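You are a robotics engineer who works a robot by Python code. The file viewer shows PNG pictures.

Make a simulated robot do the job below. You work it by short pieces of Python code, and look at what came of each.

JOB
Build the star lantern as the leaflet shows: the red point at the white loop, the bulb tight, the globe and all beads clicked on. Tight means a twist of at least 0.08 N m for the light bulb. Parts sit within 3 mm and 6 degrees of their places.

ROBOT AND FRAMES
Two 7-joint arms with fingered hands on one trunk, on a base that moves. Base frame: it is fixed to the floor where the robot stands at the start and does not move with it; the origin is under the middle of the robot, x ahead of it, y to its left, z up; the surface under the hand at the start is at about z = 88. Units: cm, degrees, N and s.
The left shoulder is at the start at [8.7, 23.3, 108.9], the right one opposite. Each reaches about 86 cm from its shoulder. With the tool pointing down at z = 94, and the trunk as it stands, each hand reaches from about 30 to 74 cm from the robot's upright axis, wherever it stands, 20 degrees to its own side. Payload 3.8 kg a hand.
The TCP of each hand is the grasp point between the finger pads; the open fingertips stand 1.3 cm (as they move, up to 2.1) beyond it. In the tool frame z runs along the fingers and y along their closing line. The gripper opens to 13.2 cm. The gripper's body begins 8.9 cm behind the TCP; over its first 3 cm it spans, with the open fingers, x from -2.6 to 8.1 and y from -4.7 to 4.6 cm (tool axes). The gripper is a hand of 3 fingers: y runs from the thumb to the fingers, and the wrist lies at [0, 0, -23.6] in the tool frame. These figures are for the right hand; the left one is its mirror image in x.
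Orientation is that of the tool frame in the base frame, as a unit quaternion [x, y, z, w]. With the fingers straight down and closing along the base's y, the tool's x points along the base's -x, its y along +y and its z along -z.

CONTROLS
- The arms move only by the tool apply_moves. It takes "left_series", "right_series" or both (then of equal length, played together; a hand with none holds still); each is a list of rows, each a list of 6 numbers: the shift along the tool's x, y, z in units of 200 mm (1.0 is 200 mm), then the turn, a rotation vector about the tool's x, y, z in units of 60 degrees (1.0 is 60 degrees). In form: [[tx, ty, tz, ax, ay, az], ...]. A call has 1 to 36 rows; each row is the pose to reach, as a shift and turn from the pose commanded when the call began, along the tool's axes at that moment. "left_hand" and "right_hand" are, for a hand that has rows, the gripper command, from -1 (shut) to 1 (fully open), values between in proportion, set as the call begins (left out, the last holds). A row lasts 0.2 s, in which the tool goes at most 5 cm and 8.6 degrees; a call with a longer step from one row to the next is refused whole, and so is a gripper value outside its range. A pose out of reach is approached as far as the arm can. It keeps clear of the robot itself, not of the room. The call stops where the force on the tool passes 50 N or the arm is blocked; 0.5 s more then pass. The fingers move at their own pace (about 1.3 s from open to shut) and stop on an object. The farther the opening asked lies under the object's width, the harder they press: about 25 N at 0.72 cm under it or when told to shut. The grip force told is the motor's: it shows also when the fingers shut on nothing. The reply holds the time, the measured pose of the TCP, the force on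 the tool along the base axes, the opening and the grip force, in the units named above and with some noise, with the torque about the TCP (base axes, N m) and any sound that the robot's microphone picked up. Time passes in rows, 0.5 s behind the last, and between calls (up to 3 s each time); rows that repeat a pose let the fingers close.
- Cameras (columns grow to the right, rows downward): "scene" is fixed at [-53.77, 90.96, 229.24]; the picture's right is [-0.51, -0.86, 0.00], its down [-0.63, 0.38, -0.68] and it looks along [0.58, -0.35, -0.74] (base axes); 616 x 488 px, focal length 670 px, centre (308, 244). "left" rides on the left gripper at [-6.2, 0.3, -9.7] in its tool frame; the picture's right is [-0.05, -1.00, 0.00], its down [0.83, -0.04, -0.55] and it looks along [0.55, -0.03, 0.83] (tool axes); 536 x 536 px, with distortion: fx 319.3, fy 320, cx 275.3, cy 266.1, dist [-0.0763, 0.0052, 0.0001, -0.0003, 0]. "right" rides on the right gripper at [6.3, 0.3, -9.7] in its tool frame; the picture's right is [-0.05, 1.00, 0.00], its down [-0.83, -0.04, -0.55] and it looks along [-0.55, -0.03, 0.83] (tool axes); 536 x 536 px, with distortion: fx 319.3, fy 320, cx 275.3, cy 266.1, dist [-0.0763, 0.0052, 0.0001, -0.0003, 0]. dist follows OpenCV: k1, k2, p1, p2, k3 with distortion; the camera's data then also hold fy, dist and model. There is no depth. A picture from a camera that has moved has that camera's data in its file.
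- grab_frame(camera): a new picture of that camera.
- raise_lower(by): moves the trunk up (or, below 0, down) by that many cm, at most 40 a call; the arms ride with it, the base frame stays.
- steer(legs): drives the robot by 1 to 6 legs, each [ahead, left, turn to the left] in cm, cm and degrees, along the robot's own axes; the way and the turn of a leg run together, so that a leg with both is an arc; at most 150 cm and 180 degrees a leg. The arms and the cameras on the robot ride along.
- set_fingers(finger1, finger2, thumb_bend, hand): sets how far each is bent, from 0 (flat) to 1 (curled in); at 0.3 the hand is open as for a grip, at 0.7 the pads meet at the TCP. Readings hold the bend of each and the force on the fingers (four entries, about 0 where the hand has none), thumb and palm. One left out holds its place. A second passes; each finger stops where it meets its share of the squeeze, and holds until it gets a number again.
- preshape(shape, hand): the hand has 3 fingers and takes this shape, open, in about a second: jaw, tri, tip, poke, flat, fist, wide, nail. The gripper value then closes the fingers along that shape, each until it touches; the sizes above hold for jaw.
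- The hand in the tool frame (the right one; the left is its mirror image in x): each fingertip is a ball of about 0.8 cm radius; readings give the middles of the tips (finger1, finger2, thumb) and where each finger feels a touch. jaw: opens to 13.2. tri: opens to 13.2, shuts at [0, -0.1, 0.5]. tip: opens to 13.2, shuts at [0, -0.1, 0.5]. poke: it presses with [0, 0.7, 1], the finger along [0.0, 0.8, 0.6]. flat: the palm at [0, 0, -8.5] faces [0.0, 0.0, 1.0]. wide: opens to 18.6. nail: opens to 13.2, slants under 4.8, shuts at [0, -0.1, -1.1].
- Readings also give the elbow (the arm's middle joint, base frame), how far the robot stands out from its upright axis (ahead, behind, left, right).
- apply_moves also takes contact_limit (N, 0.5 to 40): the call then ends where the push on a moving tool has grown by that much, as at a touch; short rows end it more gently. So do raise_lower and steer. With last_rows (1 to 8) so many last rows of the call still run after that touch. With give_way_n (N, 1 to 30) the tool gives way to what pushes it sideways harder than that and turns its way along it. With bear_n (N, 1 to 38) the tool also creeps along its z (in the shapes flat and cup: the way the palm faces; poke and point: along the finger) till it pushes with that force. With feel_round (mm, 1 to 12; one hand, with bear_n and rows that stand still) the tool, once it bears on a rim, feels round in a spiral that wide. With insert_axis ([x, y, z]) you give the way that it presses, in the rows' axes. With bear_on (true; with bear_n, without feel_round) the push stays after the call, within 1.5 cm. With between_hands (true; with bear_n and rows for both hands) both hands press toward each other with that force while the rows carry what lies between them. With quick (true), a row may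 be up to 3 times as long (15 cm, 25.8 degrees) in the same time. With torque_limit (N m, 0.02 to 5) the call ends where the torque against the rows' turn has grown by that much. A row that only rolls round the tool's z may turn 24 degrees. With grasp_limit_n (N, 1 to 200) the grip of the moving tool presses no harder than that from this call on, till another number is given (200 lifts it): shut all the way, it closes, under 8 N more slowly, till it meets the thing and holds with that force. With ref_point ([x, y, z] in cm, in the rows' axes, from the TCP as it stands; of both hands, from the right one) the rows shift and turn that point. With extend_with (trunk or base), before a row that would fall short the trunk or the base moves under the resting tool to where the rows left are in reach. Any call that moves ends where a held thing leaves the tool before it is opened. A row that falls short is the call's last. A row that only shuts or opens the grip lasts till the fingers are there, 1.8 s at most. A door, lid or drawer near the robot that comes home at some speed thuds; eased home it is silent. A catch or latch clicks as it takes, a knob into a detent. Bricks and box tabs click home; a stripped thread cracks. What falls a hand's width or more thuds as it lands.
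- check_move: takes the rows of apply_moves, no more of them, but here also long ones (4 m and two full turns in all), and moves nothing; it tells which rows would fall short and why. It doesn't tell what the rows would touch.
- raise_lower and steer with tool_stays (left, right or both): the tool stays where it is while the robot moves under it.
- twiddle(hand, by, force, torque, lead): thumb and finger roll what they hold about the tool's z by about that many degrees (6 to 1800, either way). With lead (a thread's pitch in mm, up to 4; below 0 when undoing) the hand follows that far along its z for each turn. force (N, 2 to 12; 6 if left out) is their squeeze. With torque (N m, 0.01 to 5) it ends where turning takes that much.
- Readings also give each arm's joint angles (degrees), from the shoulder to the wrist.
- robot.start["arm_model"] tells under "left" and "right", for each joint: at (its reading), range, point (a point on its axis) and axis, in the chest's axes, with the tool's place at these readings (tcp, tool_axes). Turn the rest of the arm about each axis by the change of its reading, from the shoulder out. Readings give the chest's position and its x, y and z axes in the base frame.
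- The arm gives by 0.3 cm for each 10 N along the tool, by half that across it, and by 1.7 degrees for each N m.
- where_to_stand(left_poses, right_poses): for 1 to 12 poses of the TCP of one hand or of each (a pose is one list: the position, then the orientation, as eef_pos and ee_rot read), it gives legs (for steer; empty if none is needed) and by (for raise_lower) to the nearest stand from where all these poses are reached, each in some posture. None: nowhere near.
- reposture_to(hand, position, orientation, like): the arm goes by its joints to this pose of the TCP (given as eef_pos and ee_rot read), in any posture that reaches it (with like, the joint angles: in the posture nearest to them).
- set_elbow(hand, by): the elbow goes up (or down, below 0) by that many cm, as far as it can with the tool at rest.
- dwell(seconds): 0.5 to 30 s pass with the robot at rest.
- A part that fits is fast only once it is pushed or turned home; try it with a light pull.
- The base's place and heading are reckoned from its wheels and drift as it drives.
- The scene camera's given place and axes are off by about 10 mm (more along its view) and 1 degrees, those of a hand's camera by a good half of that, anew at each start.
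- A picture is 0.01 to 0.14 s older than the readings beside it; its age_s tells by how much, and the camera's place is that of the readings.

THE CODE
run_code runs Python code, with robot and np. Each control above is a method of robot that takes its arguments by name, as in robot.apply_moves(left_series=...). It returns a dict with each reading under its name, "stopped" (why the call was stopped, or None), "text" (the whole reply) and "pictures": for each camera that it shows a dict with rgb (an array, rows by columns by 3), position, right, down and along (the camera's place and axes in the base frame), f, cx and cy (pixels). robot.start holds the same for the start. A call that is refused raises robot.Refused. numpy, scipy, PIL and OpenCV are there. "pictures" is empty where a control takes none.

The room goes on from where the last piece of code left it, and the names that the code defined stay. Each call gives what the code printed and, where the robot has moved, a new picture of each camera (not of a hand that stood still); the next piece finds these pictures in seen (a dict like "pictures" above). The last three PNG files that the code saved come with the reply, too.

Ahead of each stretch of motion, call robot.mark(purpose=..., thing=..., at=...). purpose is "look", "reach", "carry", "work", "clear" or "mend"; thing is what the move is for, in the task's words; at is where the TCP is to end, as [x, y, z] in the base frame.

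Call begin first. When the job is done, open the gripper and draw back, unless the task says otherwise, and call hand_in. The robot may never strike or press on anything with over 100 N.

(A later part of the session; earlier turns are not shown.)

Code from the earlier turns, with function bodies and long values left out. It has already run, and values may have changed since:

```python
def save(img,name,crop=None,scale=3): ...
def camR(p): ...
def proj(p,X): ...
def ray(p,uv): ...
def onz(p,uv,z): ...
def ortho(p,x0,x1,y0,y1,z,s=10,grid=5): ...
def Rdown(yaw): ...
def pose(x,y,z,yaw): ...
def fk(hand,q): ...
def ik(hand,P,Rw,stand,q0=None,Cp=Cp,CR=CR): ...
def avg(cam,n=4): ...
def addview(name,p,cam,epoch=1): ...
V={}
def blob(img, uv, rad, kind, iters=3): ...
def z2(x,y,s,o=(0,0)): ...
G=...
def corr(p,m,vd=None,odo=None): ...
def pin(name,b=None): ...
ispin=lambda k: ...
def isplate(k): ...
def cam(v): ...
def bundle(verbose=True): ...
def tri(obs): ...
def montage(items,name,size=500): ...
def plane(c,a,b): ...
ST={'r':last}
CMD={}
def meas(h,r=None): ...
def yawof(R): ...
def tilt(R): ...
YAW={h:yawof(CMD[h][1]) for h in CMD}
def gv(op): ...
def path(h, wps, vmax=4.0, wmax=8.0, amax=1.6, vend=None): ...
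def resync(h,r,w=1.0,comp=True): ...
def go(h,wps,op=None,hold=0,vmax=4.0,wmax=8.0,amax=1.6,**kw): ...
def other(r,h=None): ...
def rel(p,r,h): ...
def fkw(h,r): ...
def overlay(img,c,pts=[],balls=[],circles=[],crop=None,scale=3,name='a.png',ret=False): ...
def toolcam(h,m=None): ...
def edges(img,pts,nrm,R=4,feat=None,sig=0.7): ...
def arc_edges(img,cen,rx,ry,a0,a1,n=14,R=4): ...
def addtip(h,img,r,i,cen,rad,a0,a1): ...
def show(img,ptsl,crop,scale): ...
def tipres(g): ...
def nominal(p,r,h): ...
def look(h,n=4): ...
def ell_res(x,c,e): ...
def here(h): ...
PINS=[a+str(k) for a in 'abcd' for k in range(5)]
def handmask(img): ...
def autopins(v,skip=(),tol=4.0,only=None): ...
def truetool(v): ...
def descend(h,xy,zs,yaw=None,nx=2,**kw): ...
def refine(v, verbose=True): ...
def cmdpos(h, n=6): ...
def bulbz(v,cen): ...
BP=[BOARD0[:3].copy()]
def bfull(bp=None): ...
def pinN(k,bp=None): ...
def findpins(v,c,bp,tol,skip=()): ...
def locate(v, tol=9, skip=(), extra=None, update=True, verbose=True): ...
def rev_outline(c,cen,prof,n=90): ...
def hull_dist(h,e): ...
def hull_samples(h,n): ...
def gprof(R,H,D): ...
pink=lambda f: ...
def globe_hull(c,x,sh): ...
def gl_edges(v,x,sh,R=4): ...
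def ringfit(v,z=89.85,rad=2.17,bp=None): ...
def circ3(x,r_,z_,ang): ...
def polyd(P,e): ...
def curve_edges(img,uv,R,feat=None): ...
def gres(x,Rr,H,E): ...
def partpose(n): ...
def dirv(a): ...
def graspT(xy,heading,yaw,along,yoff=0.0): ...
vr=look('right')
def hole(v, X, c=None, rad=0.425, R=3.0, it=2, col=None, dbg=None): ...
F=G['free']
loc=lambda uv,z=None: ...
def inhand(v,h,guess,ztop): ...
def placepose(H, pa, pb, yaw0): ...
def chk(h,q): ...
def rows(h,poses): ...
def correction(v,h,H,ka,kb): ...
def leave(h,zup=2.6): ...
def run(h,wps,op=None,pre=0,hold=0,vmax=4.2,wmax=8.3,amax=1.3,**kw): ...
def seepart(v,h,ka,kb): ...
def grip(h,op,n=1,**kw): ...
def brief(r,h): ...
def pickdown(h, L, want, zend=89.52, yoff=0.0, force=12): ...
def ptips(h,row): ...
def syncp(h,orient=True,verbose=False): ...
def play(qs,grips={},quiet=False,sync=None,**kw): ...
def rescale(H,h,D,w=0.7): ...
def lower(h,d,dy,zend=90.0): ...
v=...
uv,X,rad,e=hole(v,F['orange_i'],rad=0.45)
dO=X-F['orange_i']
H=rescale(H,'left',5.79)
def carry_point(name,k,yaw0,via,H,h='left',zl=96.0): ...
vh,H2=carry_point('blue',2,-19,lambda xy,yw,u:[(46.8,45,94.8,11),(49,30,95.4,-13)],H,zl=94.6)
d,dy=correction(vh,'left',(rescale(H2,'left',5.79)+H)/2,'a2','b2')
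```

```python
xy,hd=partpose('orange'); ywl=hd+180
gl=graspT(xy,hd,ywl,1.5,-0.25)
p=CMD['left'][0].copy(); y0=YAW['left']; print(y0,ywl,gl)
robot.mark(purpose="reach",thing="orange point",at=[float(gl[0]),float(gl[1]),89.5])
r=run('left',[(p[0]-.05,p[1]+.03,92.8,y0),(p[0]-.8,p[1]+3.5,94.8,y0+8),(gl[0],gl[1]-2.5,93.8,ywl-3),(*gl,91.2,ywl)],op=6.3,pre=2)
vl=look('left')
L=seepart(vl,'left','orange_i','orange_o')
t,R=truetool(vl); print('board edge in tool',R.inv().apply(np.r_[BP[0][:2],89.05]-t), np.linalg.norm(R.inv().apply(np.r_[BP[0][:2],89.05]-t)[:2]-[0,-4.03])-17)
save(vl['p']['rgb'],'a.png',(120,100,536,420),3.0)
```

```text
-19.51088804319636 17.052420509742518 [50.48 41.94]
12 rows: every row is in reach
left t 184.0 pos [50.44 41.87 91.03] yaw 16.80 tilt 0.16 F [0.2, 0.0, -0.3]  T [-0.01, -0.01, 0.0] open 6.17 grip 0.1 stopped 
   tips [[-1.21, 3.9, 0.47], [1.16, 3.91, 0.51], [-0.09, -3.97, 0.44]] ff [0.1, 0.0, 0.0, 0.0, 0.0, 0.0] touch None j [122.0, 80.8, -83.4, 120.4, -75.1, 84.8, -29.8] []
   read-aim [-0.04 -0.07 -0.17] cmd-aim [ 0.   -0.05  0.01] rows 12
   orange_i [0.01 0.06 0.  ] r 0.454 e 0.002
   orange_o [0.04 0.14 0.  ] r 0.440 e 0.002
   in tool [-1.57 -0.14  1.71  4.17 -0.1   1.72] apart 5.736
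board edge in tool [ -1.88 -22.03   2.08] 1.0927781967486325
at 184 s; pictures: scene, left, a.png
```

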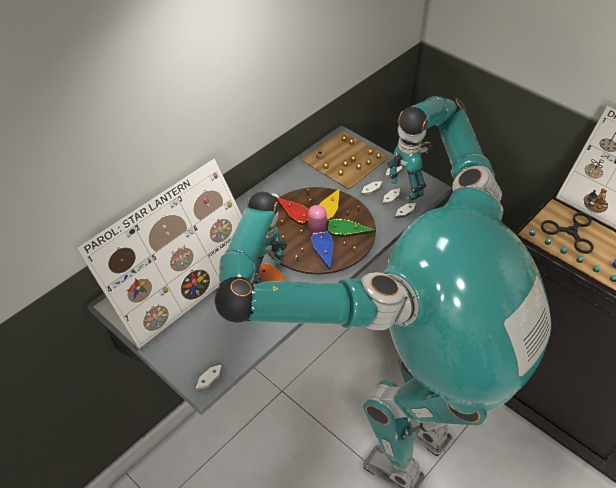

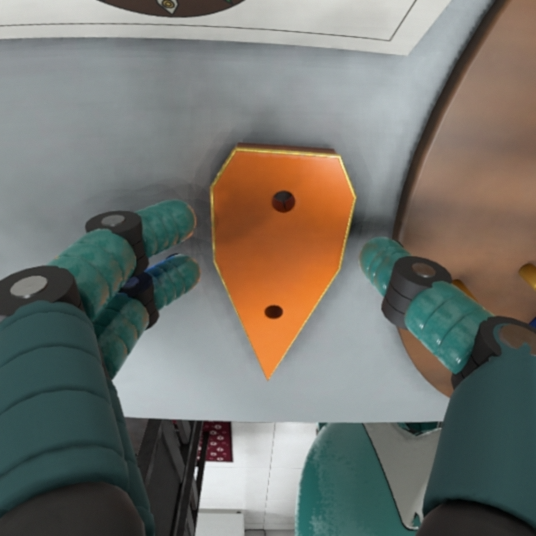

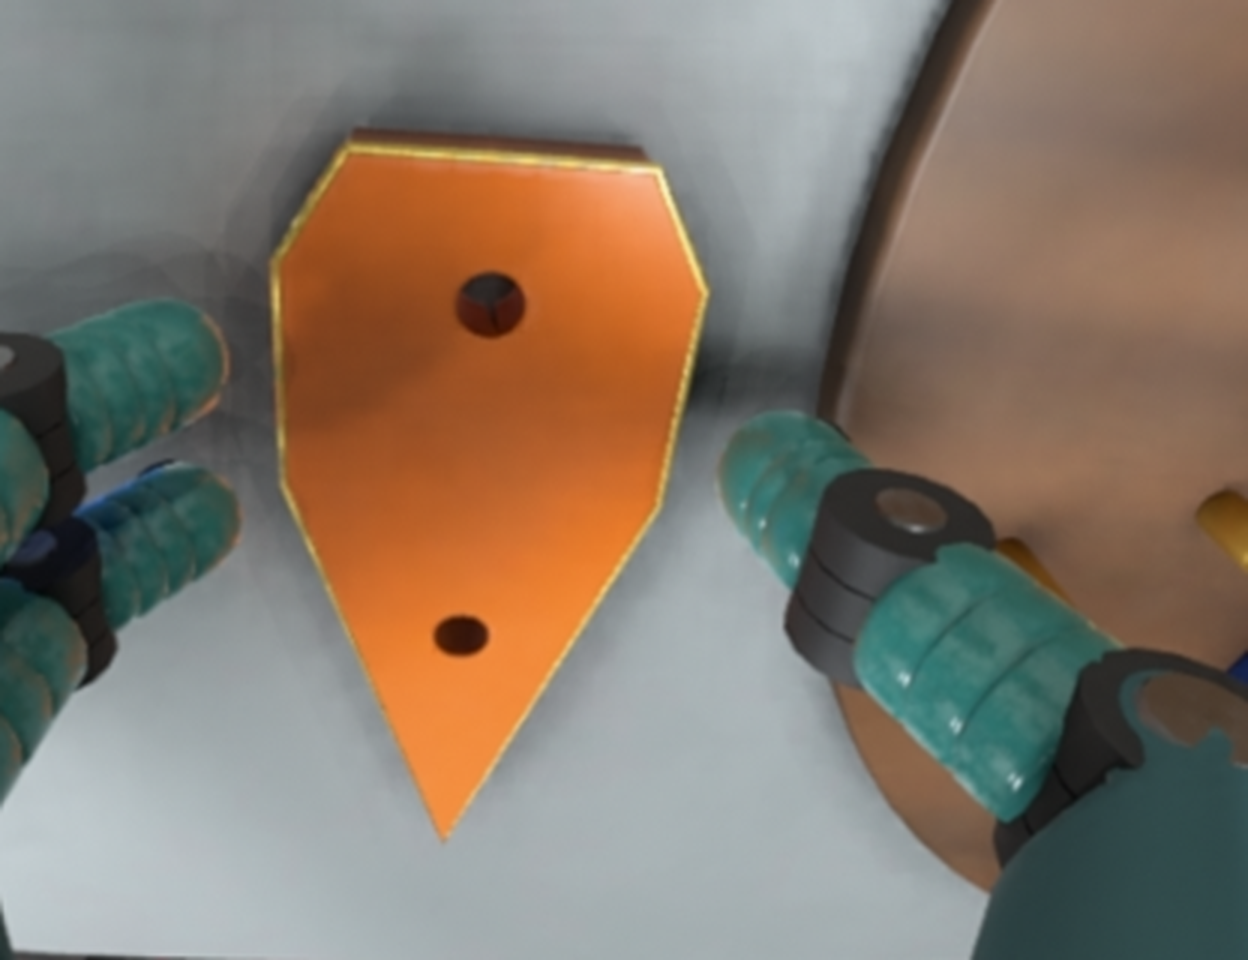

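```python
r=pickdown('left',rescale(L,'left',5.79),-1.5,89.53,yoff=-0.25)
assert r is not None and r['left_grasp_force']>8
v=look('left'); H=rescale(inhand(v,'left',[(-1.5,0),(4.3,0)],0.15),'left',5.79)
BP[0][:2]=[58.62,21.42]
vh,H2=carry_point('orange',1,-91,lambda xy,yw,u:[(51.2,39.5,94.8,5),(55.0,33.5,95.6,-42),(57.9,30.3,95.3,-80)],H,zl=94.6)
d,dy=correction(vh,'left',rescale(H2,'left',5.79),'a1','b1')
```

```text
shift [-0.04  0.12] turn -0.45
left t 185.6 pos [50.51 42.01 89.53] yaw 16.80 tilt 0.16 F [-0.1, -0.4, -0.2]  T [0.04, -0.03, 0.02] open 6.17 grip 0.1 stopped 
   tips [[-1.21, 3.9, 0.47], [1.16, 3.91, 0.51], [-0.09, -3.97, 0.44]] ff [0.0, 0.1, 0.0, 0.0, 0.0, 0.1] touch None j [120.0, 80.6, -84.1, 120.9, -77.1, 83.1, -29.6] []
   read-aim [ 0.02 -0.01  0.  ] cmd-aim [-0.    0.02 -0.02] rows 6
left t 186.7 pos [50.51 42.01 89.53] yaw 16.80 tilt 0.16 F [0.4, 0.3, -0.4] [-0.09, 0.04, 0.06] T [0.01, -0.01, 0.01] open 5.19 grip 11.9 stopped 
   tips [[-1.18, 3.41, 0.47], [1.24, 3.41, 0.51], [0.04, -3.39, 0.41]] ff [5.4, 5.4, 0.0, 0.0, 10.6, 0.0] touch [[-1.14, 2.86, 0.49], [1.13, 2.79, 0.42], [0.01, -2.79, 0.38]] j [120.0, 80.6, -84.1, 120.9, -77.1, 83.1, -29.6] []
  hole [-1.43 -0.03  0.15] r 0.456 e 0.003
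  hole [ 4.34 -0.09  0.15] r 0.441 e 0.004
  apart 5.773
20 rows: every row is in reach
left t 190.8 pos [58.9  28.12 93.27] yaw 268.22 tilt 0.23 F [0.8, 0.1, -0.8]  T [0.05, -0.01, 0.01] open 5.16 grip 11.4 stopped 
   tips [[-1.18, 3.41, 0.47], [1.24, 3.41, 0.51], [0.04, -3.39, 0.41]] ff [5.3, 5.3, 0.0, 0.0, 10.6, 0.0] touch [[-1.23, 2.76, 0.53], [1.09, 2.77, 0.52], [0.02, -2.83, 0.42]] j [122.4, 51.5, -73.8, 103.9, -77.1, 92.8, -123.8] []
   read-aim [ 0.1   0.02 -0.03] cmd-aim [ 0.04 -0.   -0.  ] rows 20
  hole [-1.42 -0.04  0.17] r 0.458 e 0.003
  hole [ 4.34 -0.1   0.17] r 0.434 e 0.006
  apart 5.764
left35 pins ['a0', 'a2'] board [58.54 21.42 16.78] moved [-0.08  0.   -0.07] vd [ 0.01 -0.   -0.  ] rms 0.02 []
correction [-0.1 -0.1] yaw -0.03 tool z 93.31 tilt 0.28 holes off [-0.1  -0.11 -0.1  -0.1 ]
at 191 s; pictures: scene, left, a.png
```

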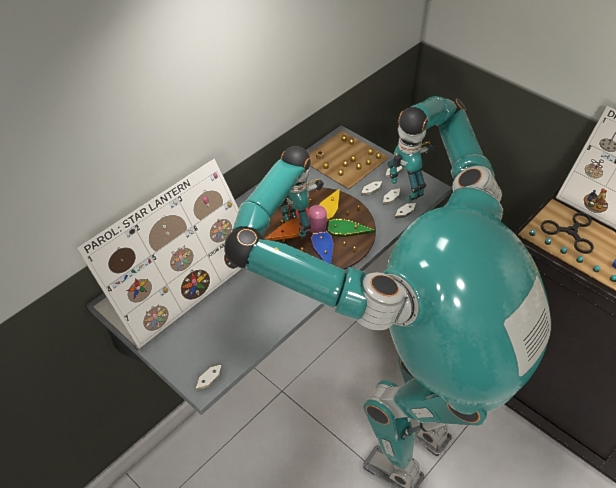

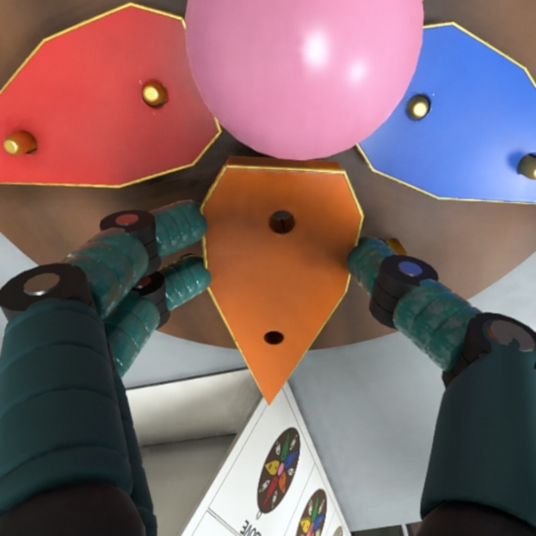

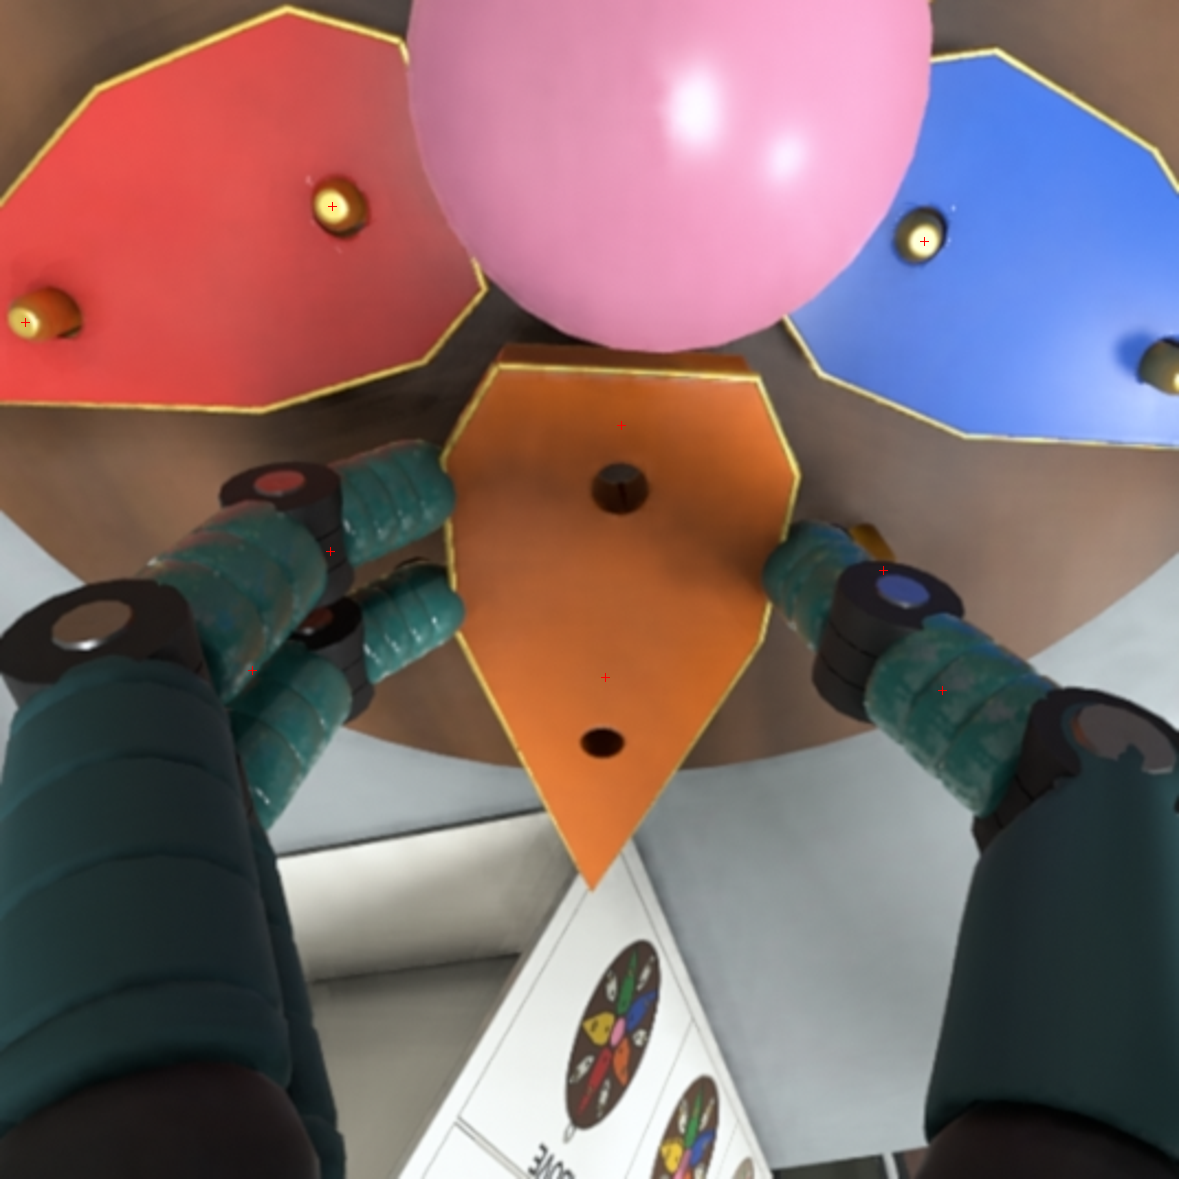

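```python
vp=lower('left',d,dy)
```

```text
left t 193.8 pos [58.79 27.97 90.44] yaw 268.22 tilt 0.11 F [-0.2, 0.5, 0.3]  T [0.03, -0.05, 0.02] open 5.16 grip 12.5 stopped stopped in row 12 (left hand): the force on the tool changed by as much as 
   tips [[-1.18, 3.41, 0.47], [1.24, 3.41, 0.51], [0.04, -3.39, 0.41]] ff [5.7, 5.5, 0.0, 0.0, 11.2, 0.0] touch [[-1.17, 2.74, 0.55], [1.08, 2.78, 0.57], [0.04, -2.82, 0.36]] j [120.0, 51.1, -75.8, 105.4, -79.8, 89.8, -122.9] []
   read-aim [ 0.04 -0.03  0.32] cmd-aim [-0.    0.    0.28] rows 12
at 194 s; pictures: scene, left, a.png
```

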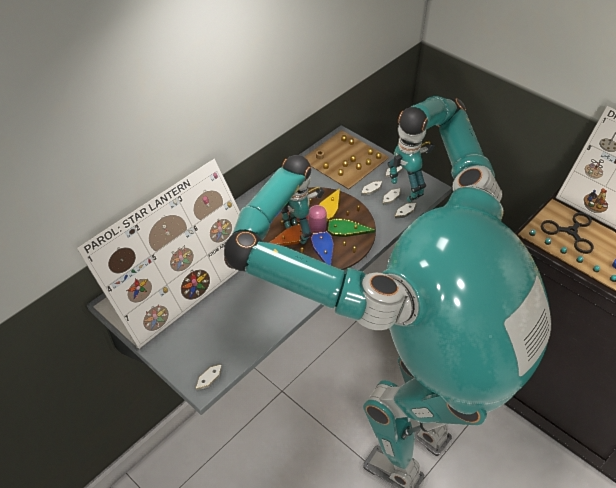

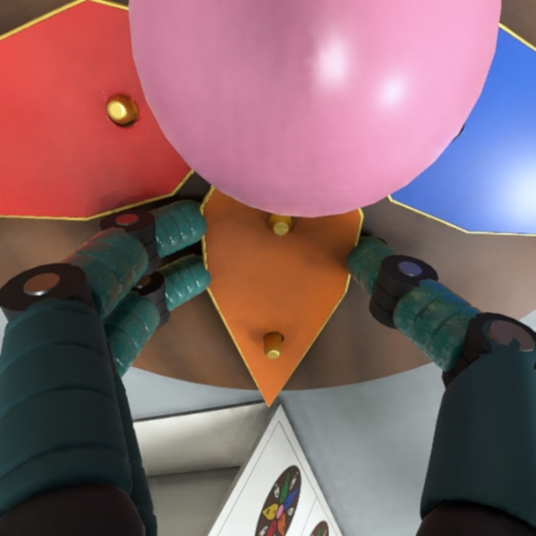

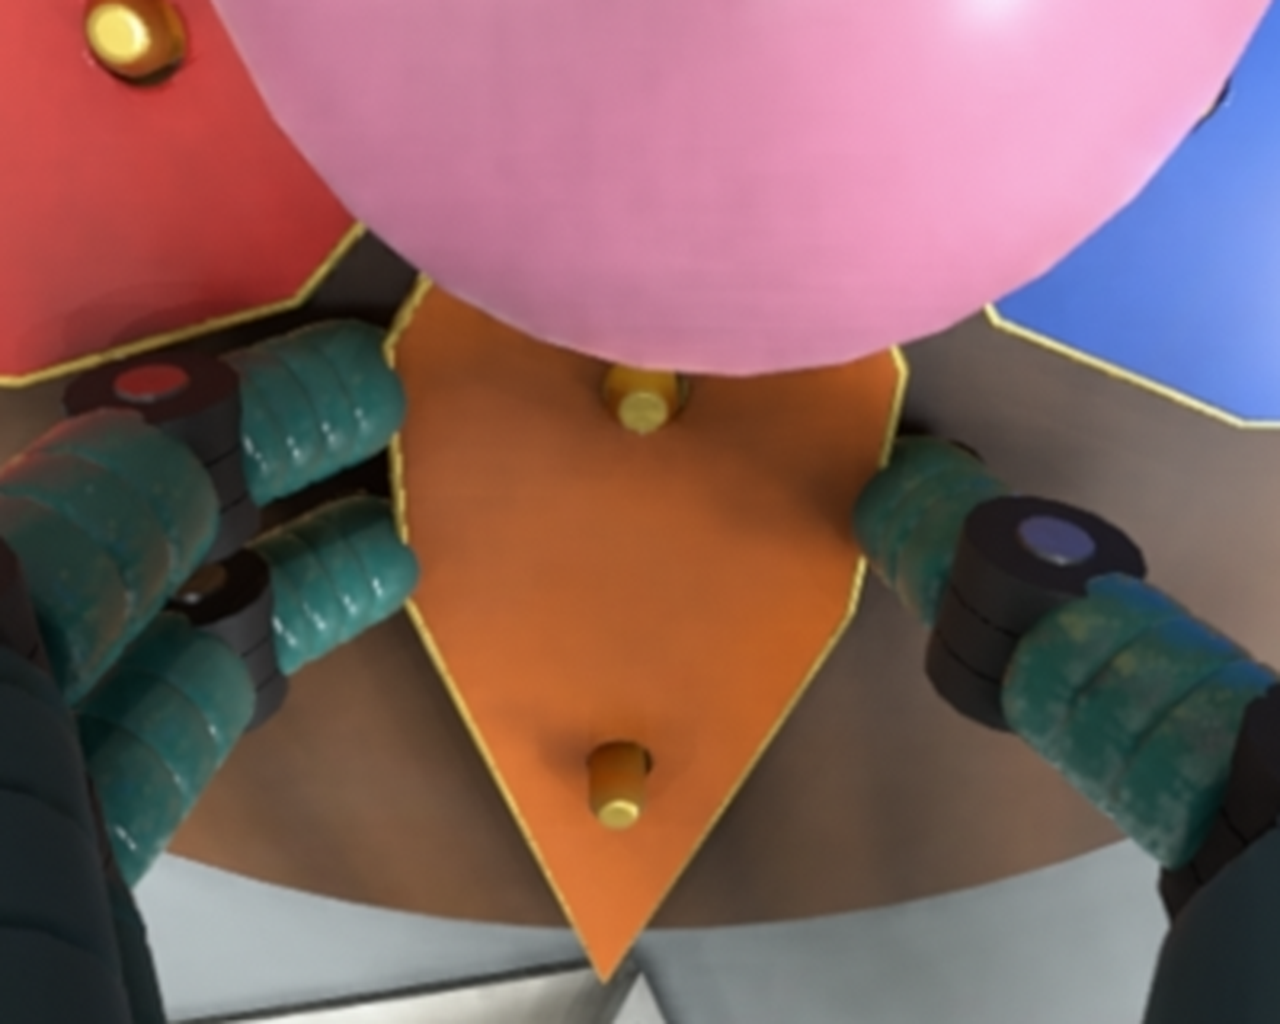

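```python
c=cam(vr)
for n,tp in (('w1',[(269,61),(288,214)]),('w2',[(123,73),(190,214)])):
    T=onz(c,tp,G['zplate']); print(n,np.linalg.norm(T[0]-F[n+'_r']),np.linalg.norm(T[1]-F[n+'_l']),np.linalg.norm(F[n+'_l']-F[n+'_r']))
print('width',np.linalg.norm(np.diff(onz(c,[(249,112),(304,108)],G['zplate']),axis=0)))
def raypose(n):
    a,b=F[n+'_r'],F[n+'_l']; d=b-a; return ((a+b)/2)[:2],np.degrees(np.arctan2(d[1],d[0]))
print([raypose('w%d'%i) for i in range(5)])
gl,ywl=raypose('w0'); gr,ywr=raypose('w4')
p=CMD['left'][0].copy(); y0=YAW['left']; print(y0,YAW['right'])
ql=[np.array(here('left'))]*2+path('left',[(p[0],p[1]+.15,93.5,y0),(p[0]-3,p[1]+3,97.6,y0+16),(45,43,98.5,0),(34,60,97,80),(gl[0]+.4,gl[1]-1,93.6,ywl-2),(*gl,91.2,ywl)],4.2,8.3,1.3)
qr=path('right',[(58,-6,97,97),(gr[0]-1,gr[1]+.6,94,ywr),(*gr,91.3,ywr)],2.5,8,0.6)
chk('left',ql); chk('right',qr)
robot.mark(purpose="reach",thing="white ray",at=[float(gl[0]),float(gl[1]),89.5])
n1=9
r=play({'left':ql[:n1],'right':qr[:n1]},{'left':gv(6.2),'right':gv(4.5)},quiet=True) if False else None
r=play({'left':ql,'right':qr},{'left':gv(6.1),'right':gv(4.5)})
vl=look('left'); vr4=look('right')
L=seepart(vl,'left','w0_l','w0_r'); LR=seepart(vr4,'right','w4_l','w4_r')
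```

```text
w1 2.404076049116575 2.4377260175541333 3.57743264401485
w2 2.328817254219671 2.3686696044587956 3.5811796930576008
width 2.9445517840425577
[(array([29.9 , 68.82]), np.float64(109.34831917330449)), (array([51.77, -4.71]), np.float64(97.9914419288814)), (array([58.66, -4.46]), np.float64(107.13529818496158)), (array([64.63, -1.35]), np.float64(96.92583787008947)), (array([ 67.9 , -11.98]), np.float64(104.8952996789944))]
-91.70714292883508 93.70089571179608
32 rows: every row is in reach
14 rows: every row is in reach
left t 200.6 pos [29.88 68.9  91.18] yaw 109.12 tilt 0.26 F [-0.7, 0.2, -0.4]  T [-0.04, 0.0, 0.03] open 5.98 grip 0.0 stopped 
   tips [[-1.31, 3.89, 0.49], [1.2, 3.8, 0.53], [0.01, -3.92, 0.38]] ff [0.1, 0.1, 0.1, 0.0, 0.1, 0.0] touch None j [115.5, 126.1, -92.5, 108.9, -75.3, 85.4, 3.6] []
   read-aim [-0.02  0.08 -0.02] cmd-aim [0.05 0.01 0.  ] rows 32
right t 200.6 pos [ 67.86 -11.96  91.09] yaw 104.86 tilt 0.23 F [-1.2, 1.0, -1.2]  T [0.01, 0.02, -0.01] open 4.62 grip 0.0 stopped 
   tips [[1.15, 2.97, 0.56], [-1.16, 3.14, 0.5], [0.07, -3.11, 0.39]] ff [0.1, 0.0, 0.0, 0.0, 0.0, 0.0] touch None j [62.2, 101.4, -23.6, 122.8, 104.2, -92.8, -127.4] []
   read-aim [-0.04  0.02 -0.21] cmd-aim [-0.03  0.07  0.  ] rows 32
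   w0_l [-0.19  0.1   0.  ] r 0.451 e 0.005
   w0_r [-0.19  0.09  0.  ] r 0.452 e 0.002
   in tool [-1.81  0.18  1.77  1.75  0.18  1.78] apart 3.561
   w4_l [ 0.04 -0.06  0.  ] r 0.443 e 0.003
   w4_r [-0.   -0.01  0.  ] r 0.451 e 0.004
   in tool [-1.71 -0.03  1.75  1.84  0.01  1.77] apart 3.551
at 201 s; pictures: scene, right, left
```

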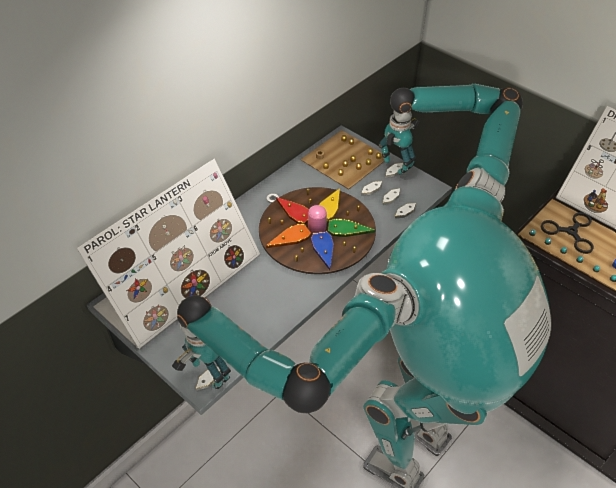

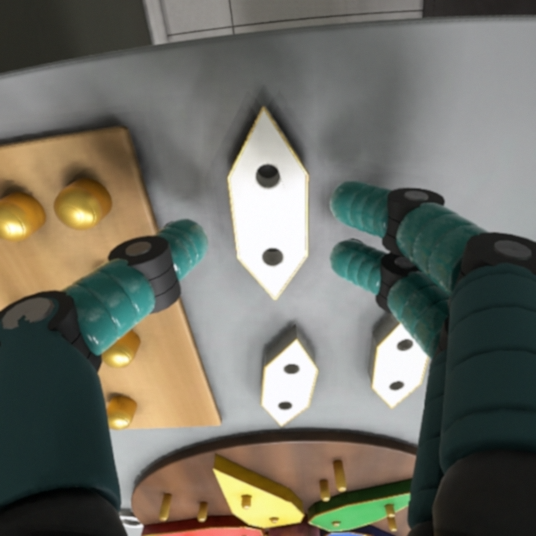

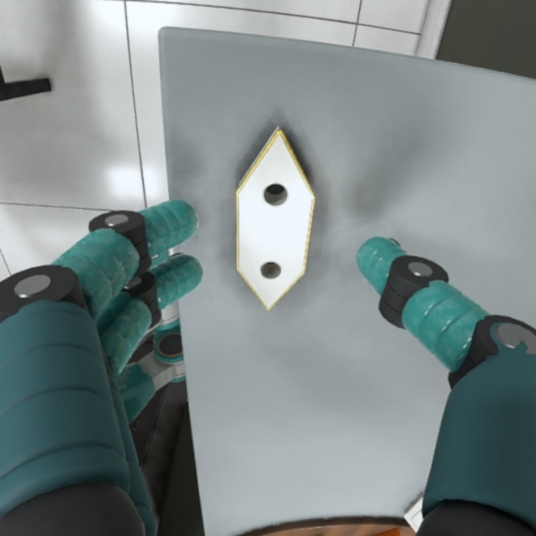

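```python
print('right elbow',ST['r']['right_elbow'])
def pickdown(h,L,want,zend=89.52,yoff=0.0,force=12,op=None):
    ax=L[1]-L[0]; sgn=np.sign(ax[0]); ang=np.degrees(np.arctan2(ax[1]*sgn,ax[0]*sgn))
    a=ax[:2]/np.linalg.norm(ax[:2])*sgn; nn=np.array([-a[1],a[0]])
    tcp=L[0][:2]-want*a-yoff*nn
    xy=(CMD[h][0]+CMD[h][1].apply([tcp[0],tcp[1],0]))[:2]; z0=CMD[h][0][2]
    print('shift',tcp,'turn %.2f'%-ang)
    zs=[z0-0.2,z0-0.55]+list(np.linspace(z0-0.95,zend+0.38,2))+[zend+0.14,zend]
    r=descend(h,xy,zs,yaw=YAW[h]-ang,contact_limit=3.0,grips={h:None if op is None else gv(op)})
    if meas(h)[0][2]>zend+0.28: print('NOT DOWN'); return None
    return grip(h,0,grasp_limit_n=force)
def carry_ray(h,k,yaw0,via,H,order):
    ka,kb=[a+str(k) for a in order]
    xy,yw=placepose(H,pinN(ka),pinN(kb),yaw0)
    p=CMD[h][0].copy(); y0=YAW[h]
    wps=[(p[0],p[1],91.8,y0)]+via(xy,yw)+[(*xy,93.2,yw)]
    robot.mark(purpose="carry",thing="white ray",at=[float(xy[0]),float(xy[1]),90.4])
    r=run(h,wps,hold=1)
    v=look(h); H2=inhand(v,h,H[:,:2],H[0,2]); locate(v,skip=[ka,kb])
    overlay(v['p']['rgb'],cam(v),pts=[pinN(k_) for k_ in PINS],scale=2.2)
    d,dy=correction(v,h,rescale(H2,h,3.6,0.4),ka,kb)
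    return v,H2,d,dy
r=pickdown('left',L,-1.8,89.52,yoff=-0.03,op=4.2,force=10)
assert r is not None and r['left_grasp_force']>6
v=look('left'); H=inhand(v,'left',[(-1.8,0),(1.8,0)],0.16)
vh,H2,d,dy=carry_ray('left',1,125,lambda xy,yw:[(31.5,66,94.6,111),(46,41,95.4,122),(xy[0]-.6,xy[1]+1.1,94.3,yw)],H,'dc')
```

```text
right elbow [53.88, -38.29, 113.04]
shift [-0.01  0.21] turn 0.09
left t 202.3 pos [29.71 68.74 89.45] yaw 109.70 tilt 0.16 F [0.2, -0.4, 0.2]  T [0.0, -0.01, -0.02] open 4.24 grip 0.0 stopped 
   tips [[-1.11, 2.91, 0.49], [1.15, 2.86, 0.41], [0.0, -2.98, 0.35]] ff [0.0, 0.0, 0.0, 0.0, 0.0, 0.0] touch None j [113.9, 126.3, -94.2, 109.8, -75.9, 82.2, 4.1] []
   read-aim [-0.04 -0.03 -0.07] cmd-aim [-0.06  0.03 -0.07] rows 6
left t 203.5 pos [29.71 68.74 89.47] yaw 109.70 tilt 0.16 F [0.8, -0.6, -1.1] [0.35, 0.08, 0.28] T [0.0, -0.01, 0.04] open 2.81 grip 10.2 stopped 
   tips [[-1.19, 2.04, 0.5], [1.21, 2.03, 0.48], [-0.02, -2.21, 0.29]] ff [4.0, 3.9, 0.0, 0.0, 8.0, 0.0] touch [[-1.26, 1.4, 0.51], [1.21, 1.39, 0.45], [0.01, -1.6, 0.41]] j [114.0, 126.3, -94.1, 109.9, -75.9, 82.2, 4.1] []
  hole [-1.79 -0.15  0.16] r 0.458 e 0.004
  hole [ 1.8  -0.14  0.16] r 0.454 e 0.003
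  apart 3.590
17 rows: every row is in reach
left t 207.2 pos [51.55 31.22 93.36] yaw 124.82 tilt 0.26 F [-0.2, -0.2, 1.0]  T [0.01, -0.02, 0.01] open 2.76 grip 9.4 stopped 
   tips [[-1.19, 2.04, 0.5], [1.21, 2.03, 0.48], [-0.02, -2.21, 0.29]] ff [4.1, 4.1, 0.0, 0.1, 8.1, 0.0] touch [[-1.15, 1.44, 0.47], [1.25, 1.43, 0.56], [0.0, -1.56, 0.32]] j [127.2, 65.3, -80.8, 121.4, -72.3, 85.3, 95.9] []
   read-aim [-0.02  0.02  0.16] cmd-aim [ 0.04 -0.    0.06] rows 17
  hole [-1.79 -0.15  0.16] r 0.450 e 0.006
  hole [ 1.8  -0.15  0.16] r 0.444 e 0.006
  apart 3.592
left40 pins ['a0', 'a1', 'a2', 'a3', 'b0', 'c3', 'c4', 'd3', 'd4'] board [58.65 21.6  16.66] moved [ 0.11  0.18 -0.12] vd [ 0.05 -0.18  0.03] rms 0.24 []
correction [0.16 0.16] yaw -0.10 tool z 93.31 tilt 0.46 holes off [0.16 0.17 0.17 0.16]
at 207 s; pictures: scene, left, a.png
```

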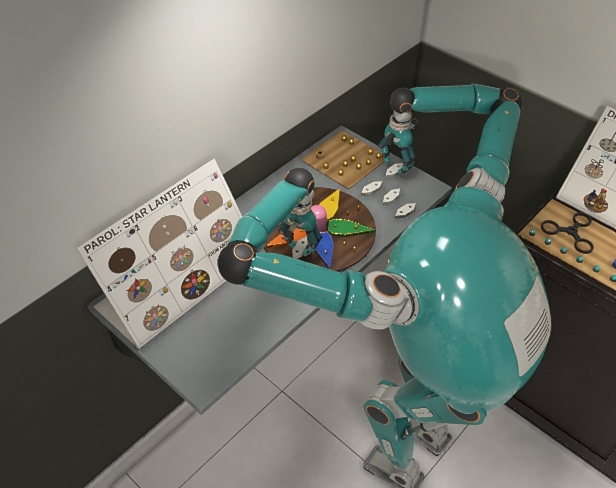

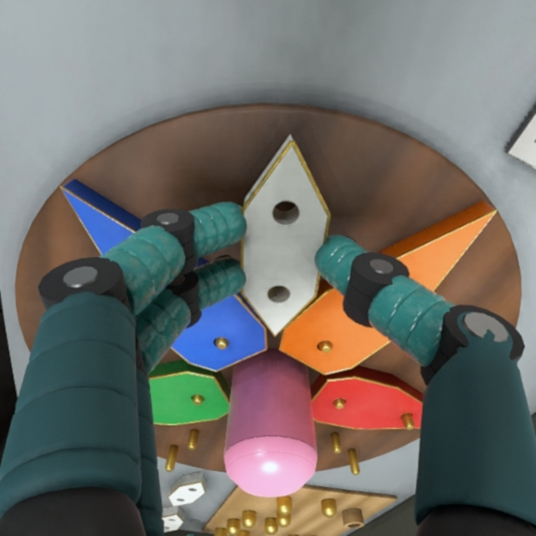

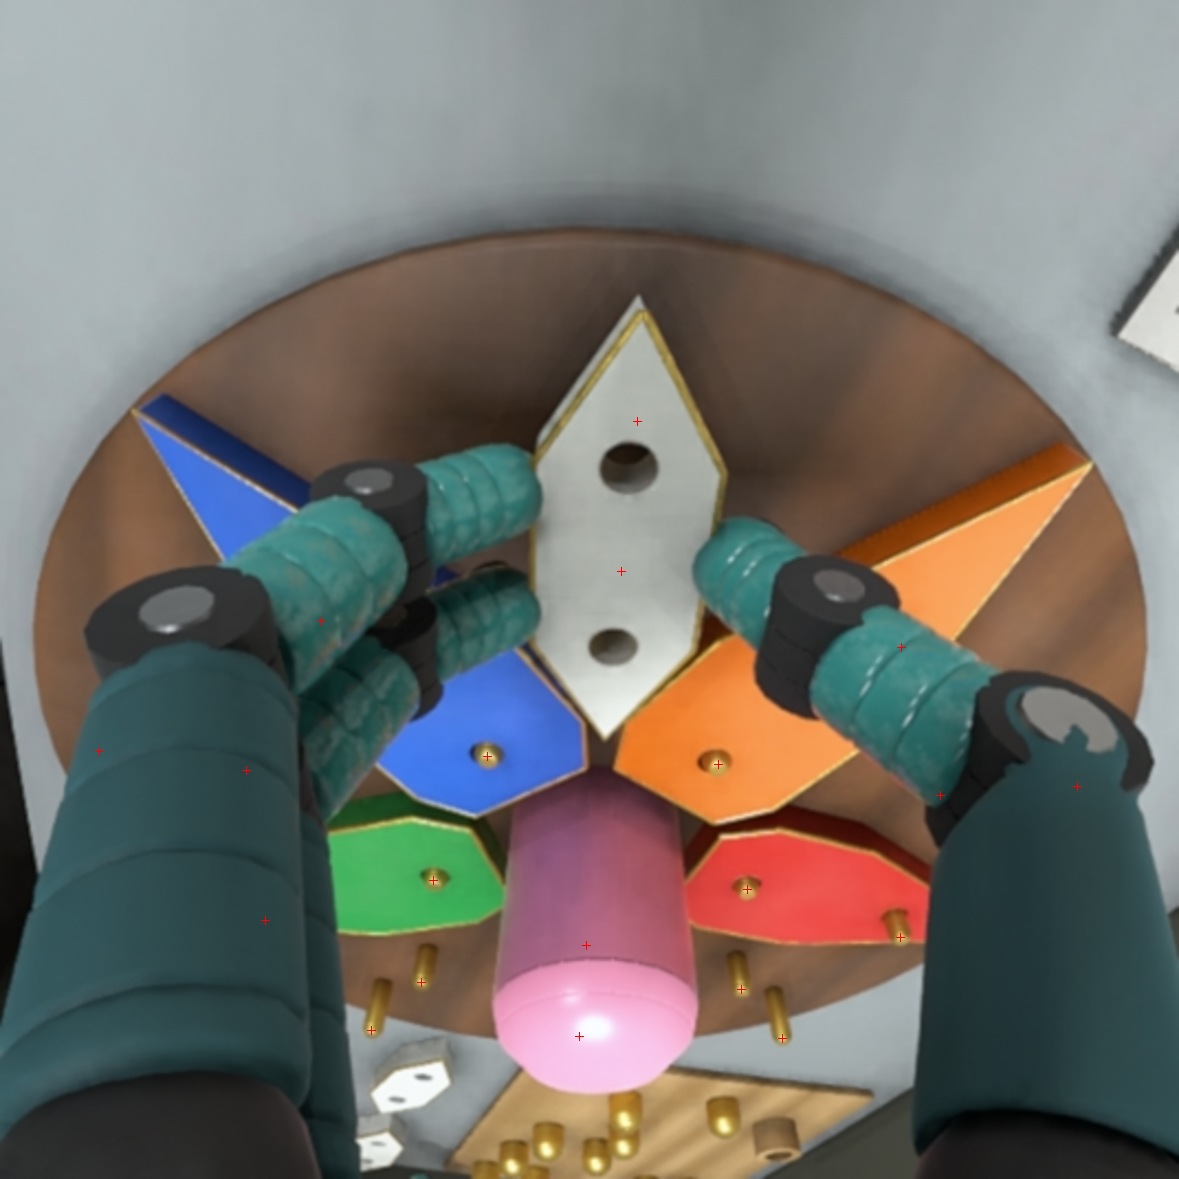

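```python
ZB,ZTAB=89.05,88.1
def rim_res(c,e,bp,Rb):
    a=np.linalg.norm(onz(c,e,ZB)[:,:2]-bp[:2],axis=1); b=np.linalg.norm(onz(c,e,ZTAB+.05)[:,:2]-bp[:2],axis=1)
    return np.minimum(a,b)-Rb
def rim_edges(v,c,bp,Rb=17.0,R=5):
    img=v['p']['rgb']; a=np.radians(np.arange(0,360,3.)); u=np.c_[np.cos(a),np.sin(a),0*a]
    P=np.r_[bp[:2],ZB]+Rb*u; dep=(P-c['position'])@c['along']; ok=(dep>4)&(np.linalg.norm(P-c['position'],axis=1)<np.minimum(dep*1.6,30))
    P=P[ok];u=u[ok]
    if len(P)==0: return np.zeros((0,2))
    uv=proj(c,P); tg=proj(c,P+0.1*np.c_[-u[:,1],u[:,0],u[:,2]])-uv; nr=np.c_[tg[:,1],-tg[:,0]]; nr/=np.linalg.norm(nr,axis=1,keepdims=True)
    nr*=np.sign(((proj(c,P+0.1*u)-uv)*nr).sum(1))[:,None]
    m=((uv>14)&(uv<522)).all(1); uv=uv[m];nr=nr[m]
    if len(uv)==0: return np.zeros((0,2))
    g=img.astype(float); s=lambda q:g[np.round(q[:,1]).astype(int),np.round(q[:,0]).astype(int)]
    i,o=s(uv-9*nr),s(uv+9*nr)
    m=(i[:,0]>i[:,2]*1.15)&(i[:,0]<200)&(i[:,1]>0.55*i[:,0])&(i[:,1]<0.9*i[:,0])&(i[:,2]>0.35*i[:,0])&(np.ptp(o,axis=1)<22)&(o.mean(1)>95)&(o.mean(1)<225)
    if m.sum()==0: return np.zeros((0,2))
    return edges(img,uv[m],nr[m],R)[0]
for nm in ['right6','right7','right8','right11','right12','left18','left23','left27','left31','left35','left40']:
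    v=V[nm]
    if 'bp' not in v: continue
    e=rim_edges(v,cam(v),v['bp']); 
    if len(e): rr=rim_res(cam(v),e,v['bp'],17.0); print(nm,len(e),'median %.3f sd %.3f'%(np.median(rr),rr.std()),np.round(rr[::max(1,len(e)//12)],2))
```

```text
right6 23 median -0.101 sd 0.084 [-0.    0.01  0.   -0.11 -0.05 -0.06 -0.06 -0.07 -0.08 -0.1  -0.11 -0.1  -0.13 -0.18 -0.18 -0.2  -0.21 -0.21 -0.23 -0.23 -0.26 -0.    0.  ]
right7 22 median -0.212 sd 0.051 [-0.23 -0.4  -0.22 -0.19 -0.09 -0.19 -0.19 -0.2  -0.2  -0.17 -0.21 -0.21 -0.21 -0.2  -0.21 -0.22 -0.23 -0.22 -0.23 -0.22 -0.22 -0.24]
right8 24 median -0.110 sd 0.042 [-0.09 -0.1  -0.21 -0.14 -0.17 -0.19 -0.19 -0.1  -0.08 -0.09 -0.08 -0.09]
right11 19 median -0.220 sd 0.068 [-0.36 -0.35 -0.36 -0.35 -0.34 -0.34 -0.24 -0.22 -0.24 -0.22 -0.22 -0.21 -0.21 -0.2  -0.2  -0.19 -0.19 -0.2  -0.19]
right12 26 median -0.217 sd 0.061 [-0.18 -0.18 -0.3  -0.24 -0.27 -0.3  -0.3  -0.31 -0.33 -0.17 -0.17 -0.16 -0.17]
left18 17 median -0.254 sd 0.008 [-0.25 -0.25 -0.25 -0.25 -0.26 -0.26 -0.25 -0.26 -0.25 -0.27 -0.26 -0.25 -0.26 -0.25 -0.23 -0.24 -0.26]
left23 17 median -0.284 sd 0.014 [-0.29 -0.27 -0.29 -0.3  -0.28 -0.3  -0.29 -0.28 -0.29 -0.3  -0.29 -0.27 -0.28 -0.27 -0.25 -0.26 -0.26]
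left27 3 median -0.037 sd 0.057 [-0.16 -0.03 -0.04]
left31 13 median -0.293 sd 0.046 [-0.33 -0.32 -0.32 -0.3  -0.3  -0.29 -0.29 -0.29 -0.27 -0.27 -0.24 -0.19 -0.18]
left35 17 median -0.294 sd 0.019 [-0.27 -0.28 -0.29 -0.29 -0.29 -0.3  -0.3  -0.3  -0.3  -0.29 -0.3  -0.29 -0.29 -0.26 -0.26 -0.24 -0.25]
left40 43 median -0.166 sd 0.092 [-0.23 -0.23 -0.21 -0.02 -0.12  0.01 -0.17 -0.27 -0.15 -0.13 -0.16  0.13 -0.21 -0.23 -0.19]
at 207 s; pictures: none, as the robot has not moved
```

```python
vp=lower('left',d,dy)
```

```text
left t 210.1 pos [51.82 31.26 90.33] yaw 124.82 tilt 0.32 F [-0.4, 0.5, 1.1]  T [0.0, -0.01, -0.03] open 2.77 grip 10.1 stopped stopped in row 12 (left hand): the force on the tool changed by as much as 
   tips [[-1.19, 2.04, 0.5], [1.21, 2.03, 0.48], [-0.02, -2.21, 0.29]] ff [4.5, 4.5, 0.1, 0.0, 8.9, 0.0] touch [[-1.22, 1.41, 0.47], [1.19, 1.49, 0.46], [-0.11, -1.62, 0.33]] j [124.1, 64.7, -82.3, 122.1, -76.0, 83.0, 96.3] []
   read-aim [ 0.05 -0.1   0.21] cmd-aim [0.   0.   0.37] rows 12
at 210 s; pictures: scene, left, a.png
```

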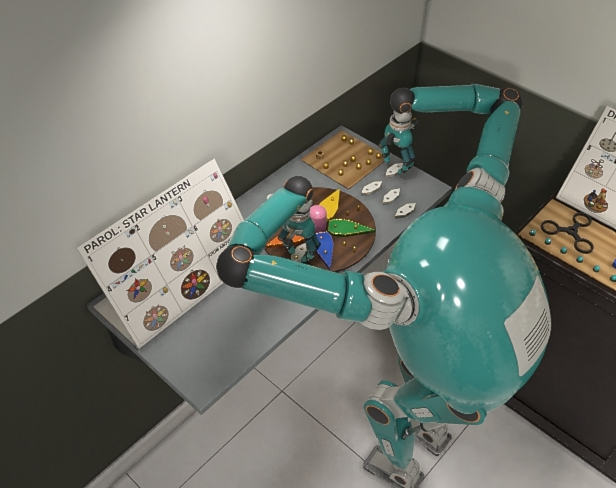

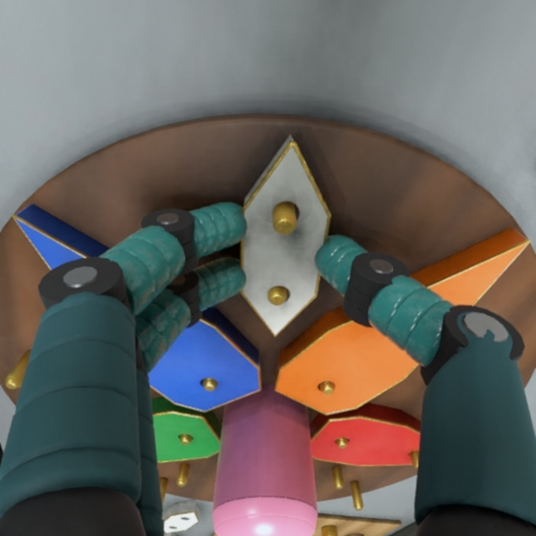

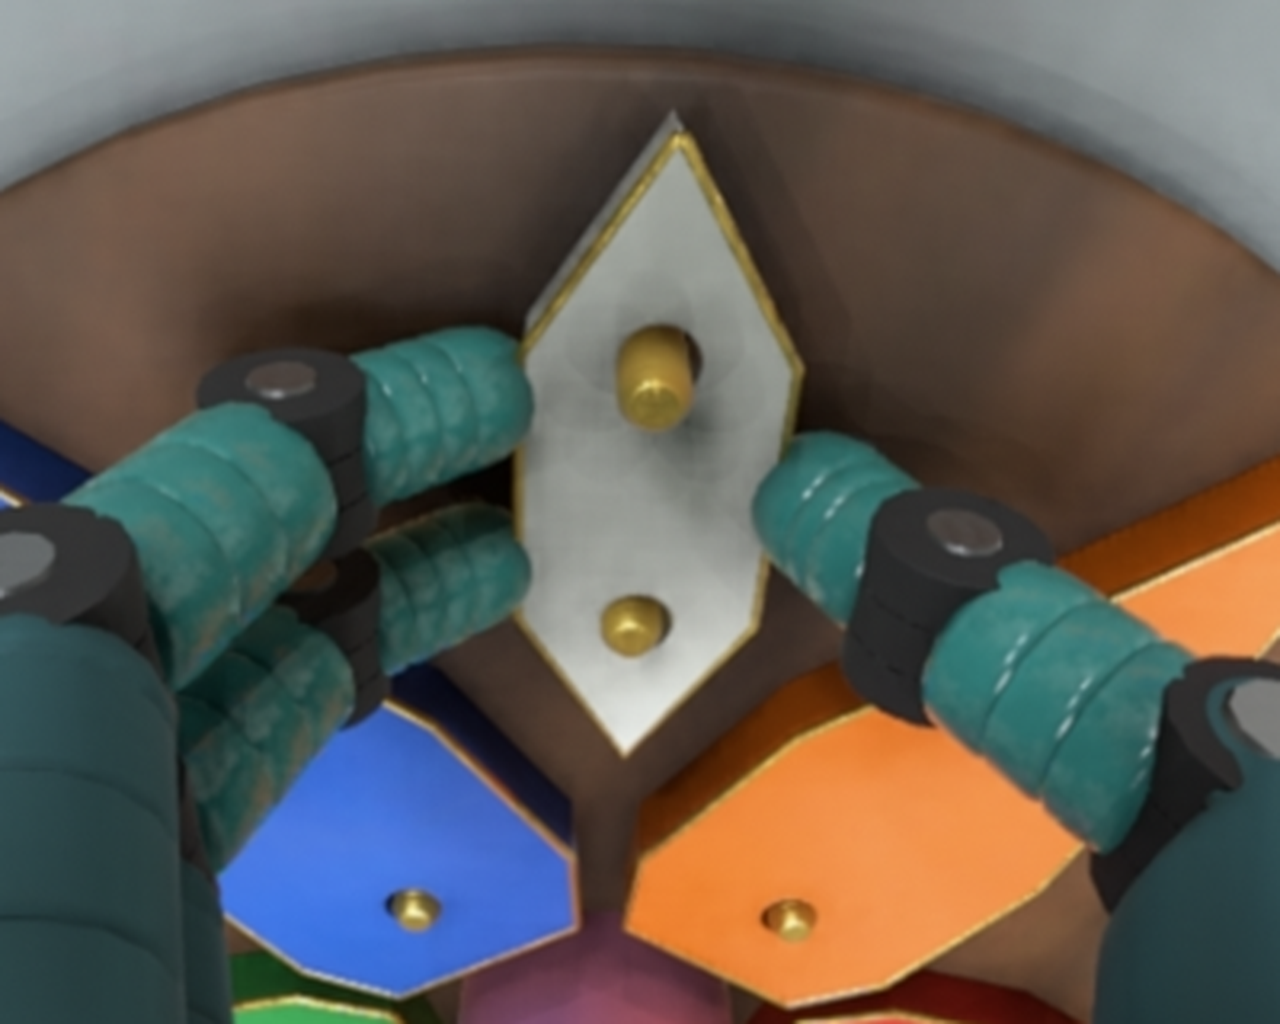

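```python
gl,ywl=raypose('w1')
p=CMD['left'][0].copy(); y0=YAW['left']
wps=[(p[0],p[1],92.9,y0),(50.8,27.5,95.3,y0-3),(50,14,95.6,110),(gl[0]-.2,gl[1]+2.2,93.8,ywl+1),(*gl,91.2,ywl)]
q=path('left',wps,4.2,8.3,1.3)
print(robot.check_move(left_series=[[float(x) for x in a] for a in rows('left',[(a[:3],Rdown(a[3])) for a in q]+[(np.r_[gl,89.5],Rdown(ywl)),(np.r_[gl,94.5],Rdown(ywl)),(np.r_[pinN('c2')[:2]/2+pinN('d2')[:2]/2,94],Rdown(17)),(np.r_[pinN('c2')[:2]/2+pinN('d2')[:2]/2,90.4],Rdown(17))])])['text'])
```

```text
every row is in reach
left fingertips at the last pose, as now bent (base frame): [[47.7, 20.4, 89.9], [45.4, 19.7, 89.9], [47.8, 16.0, 90.1]]
at 210 s; pictures: scene
```

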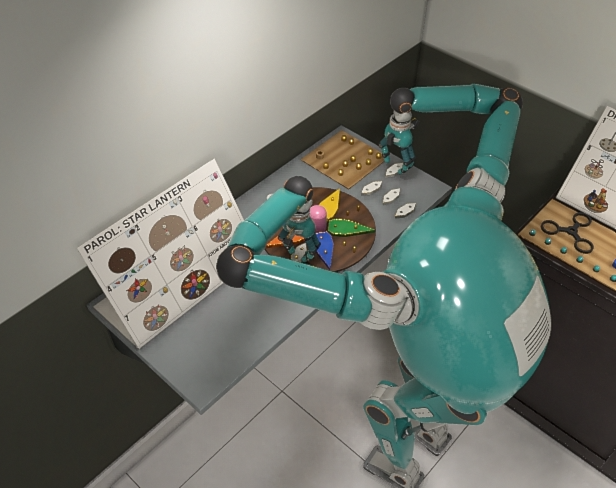

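```python
robot.mark(purpose="reach",thing="white ray",at=[float(gl[0]),float(gl[1]),89.5])
r=run('left',wps,op=4.2,pre=2); print(r['left_elbow'])
vl=look('left'); L=seepart(vl,'left','w1_l','w1_r')
```

```text
16 rows: every row is in reach
left t 214.4 pos [51.8  -4.9  91.25] yaw 97.87 tilt 0.26 F [-0.6, 0.0, -0.2]  T [-0.02, 0.0, 0.01] open 4.3 grip 0.2 stopped 
   tips [[-1.23, 2.92, 0.51], [1.11, 2.87, 0.54], [0.02, -3.06, 0.43]] ff [0.1, 0.1, 0.1, 0.0, 0.0, 0.1] touch None j [140.5, 3.7, -78.3, 83.8, -71.8, 83.1, 94.6] []
   read-aim [ 0.03 -0.19  0.05] cmd-aim [-0.04 -0.05  0.03] rows 16
[47.5, 24.7, 117.59]
   w1_l [-0.04  0.09  0.  ] r 0.458 e 0.003
   w1_r [-0.04  0.08  0.  ] r 0.457 e 0.004
   in tool [-2.02  0.06  1.87  1.57  0.05  1.86] apart 3.589
at 214 s; pictures: scene, left
```

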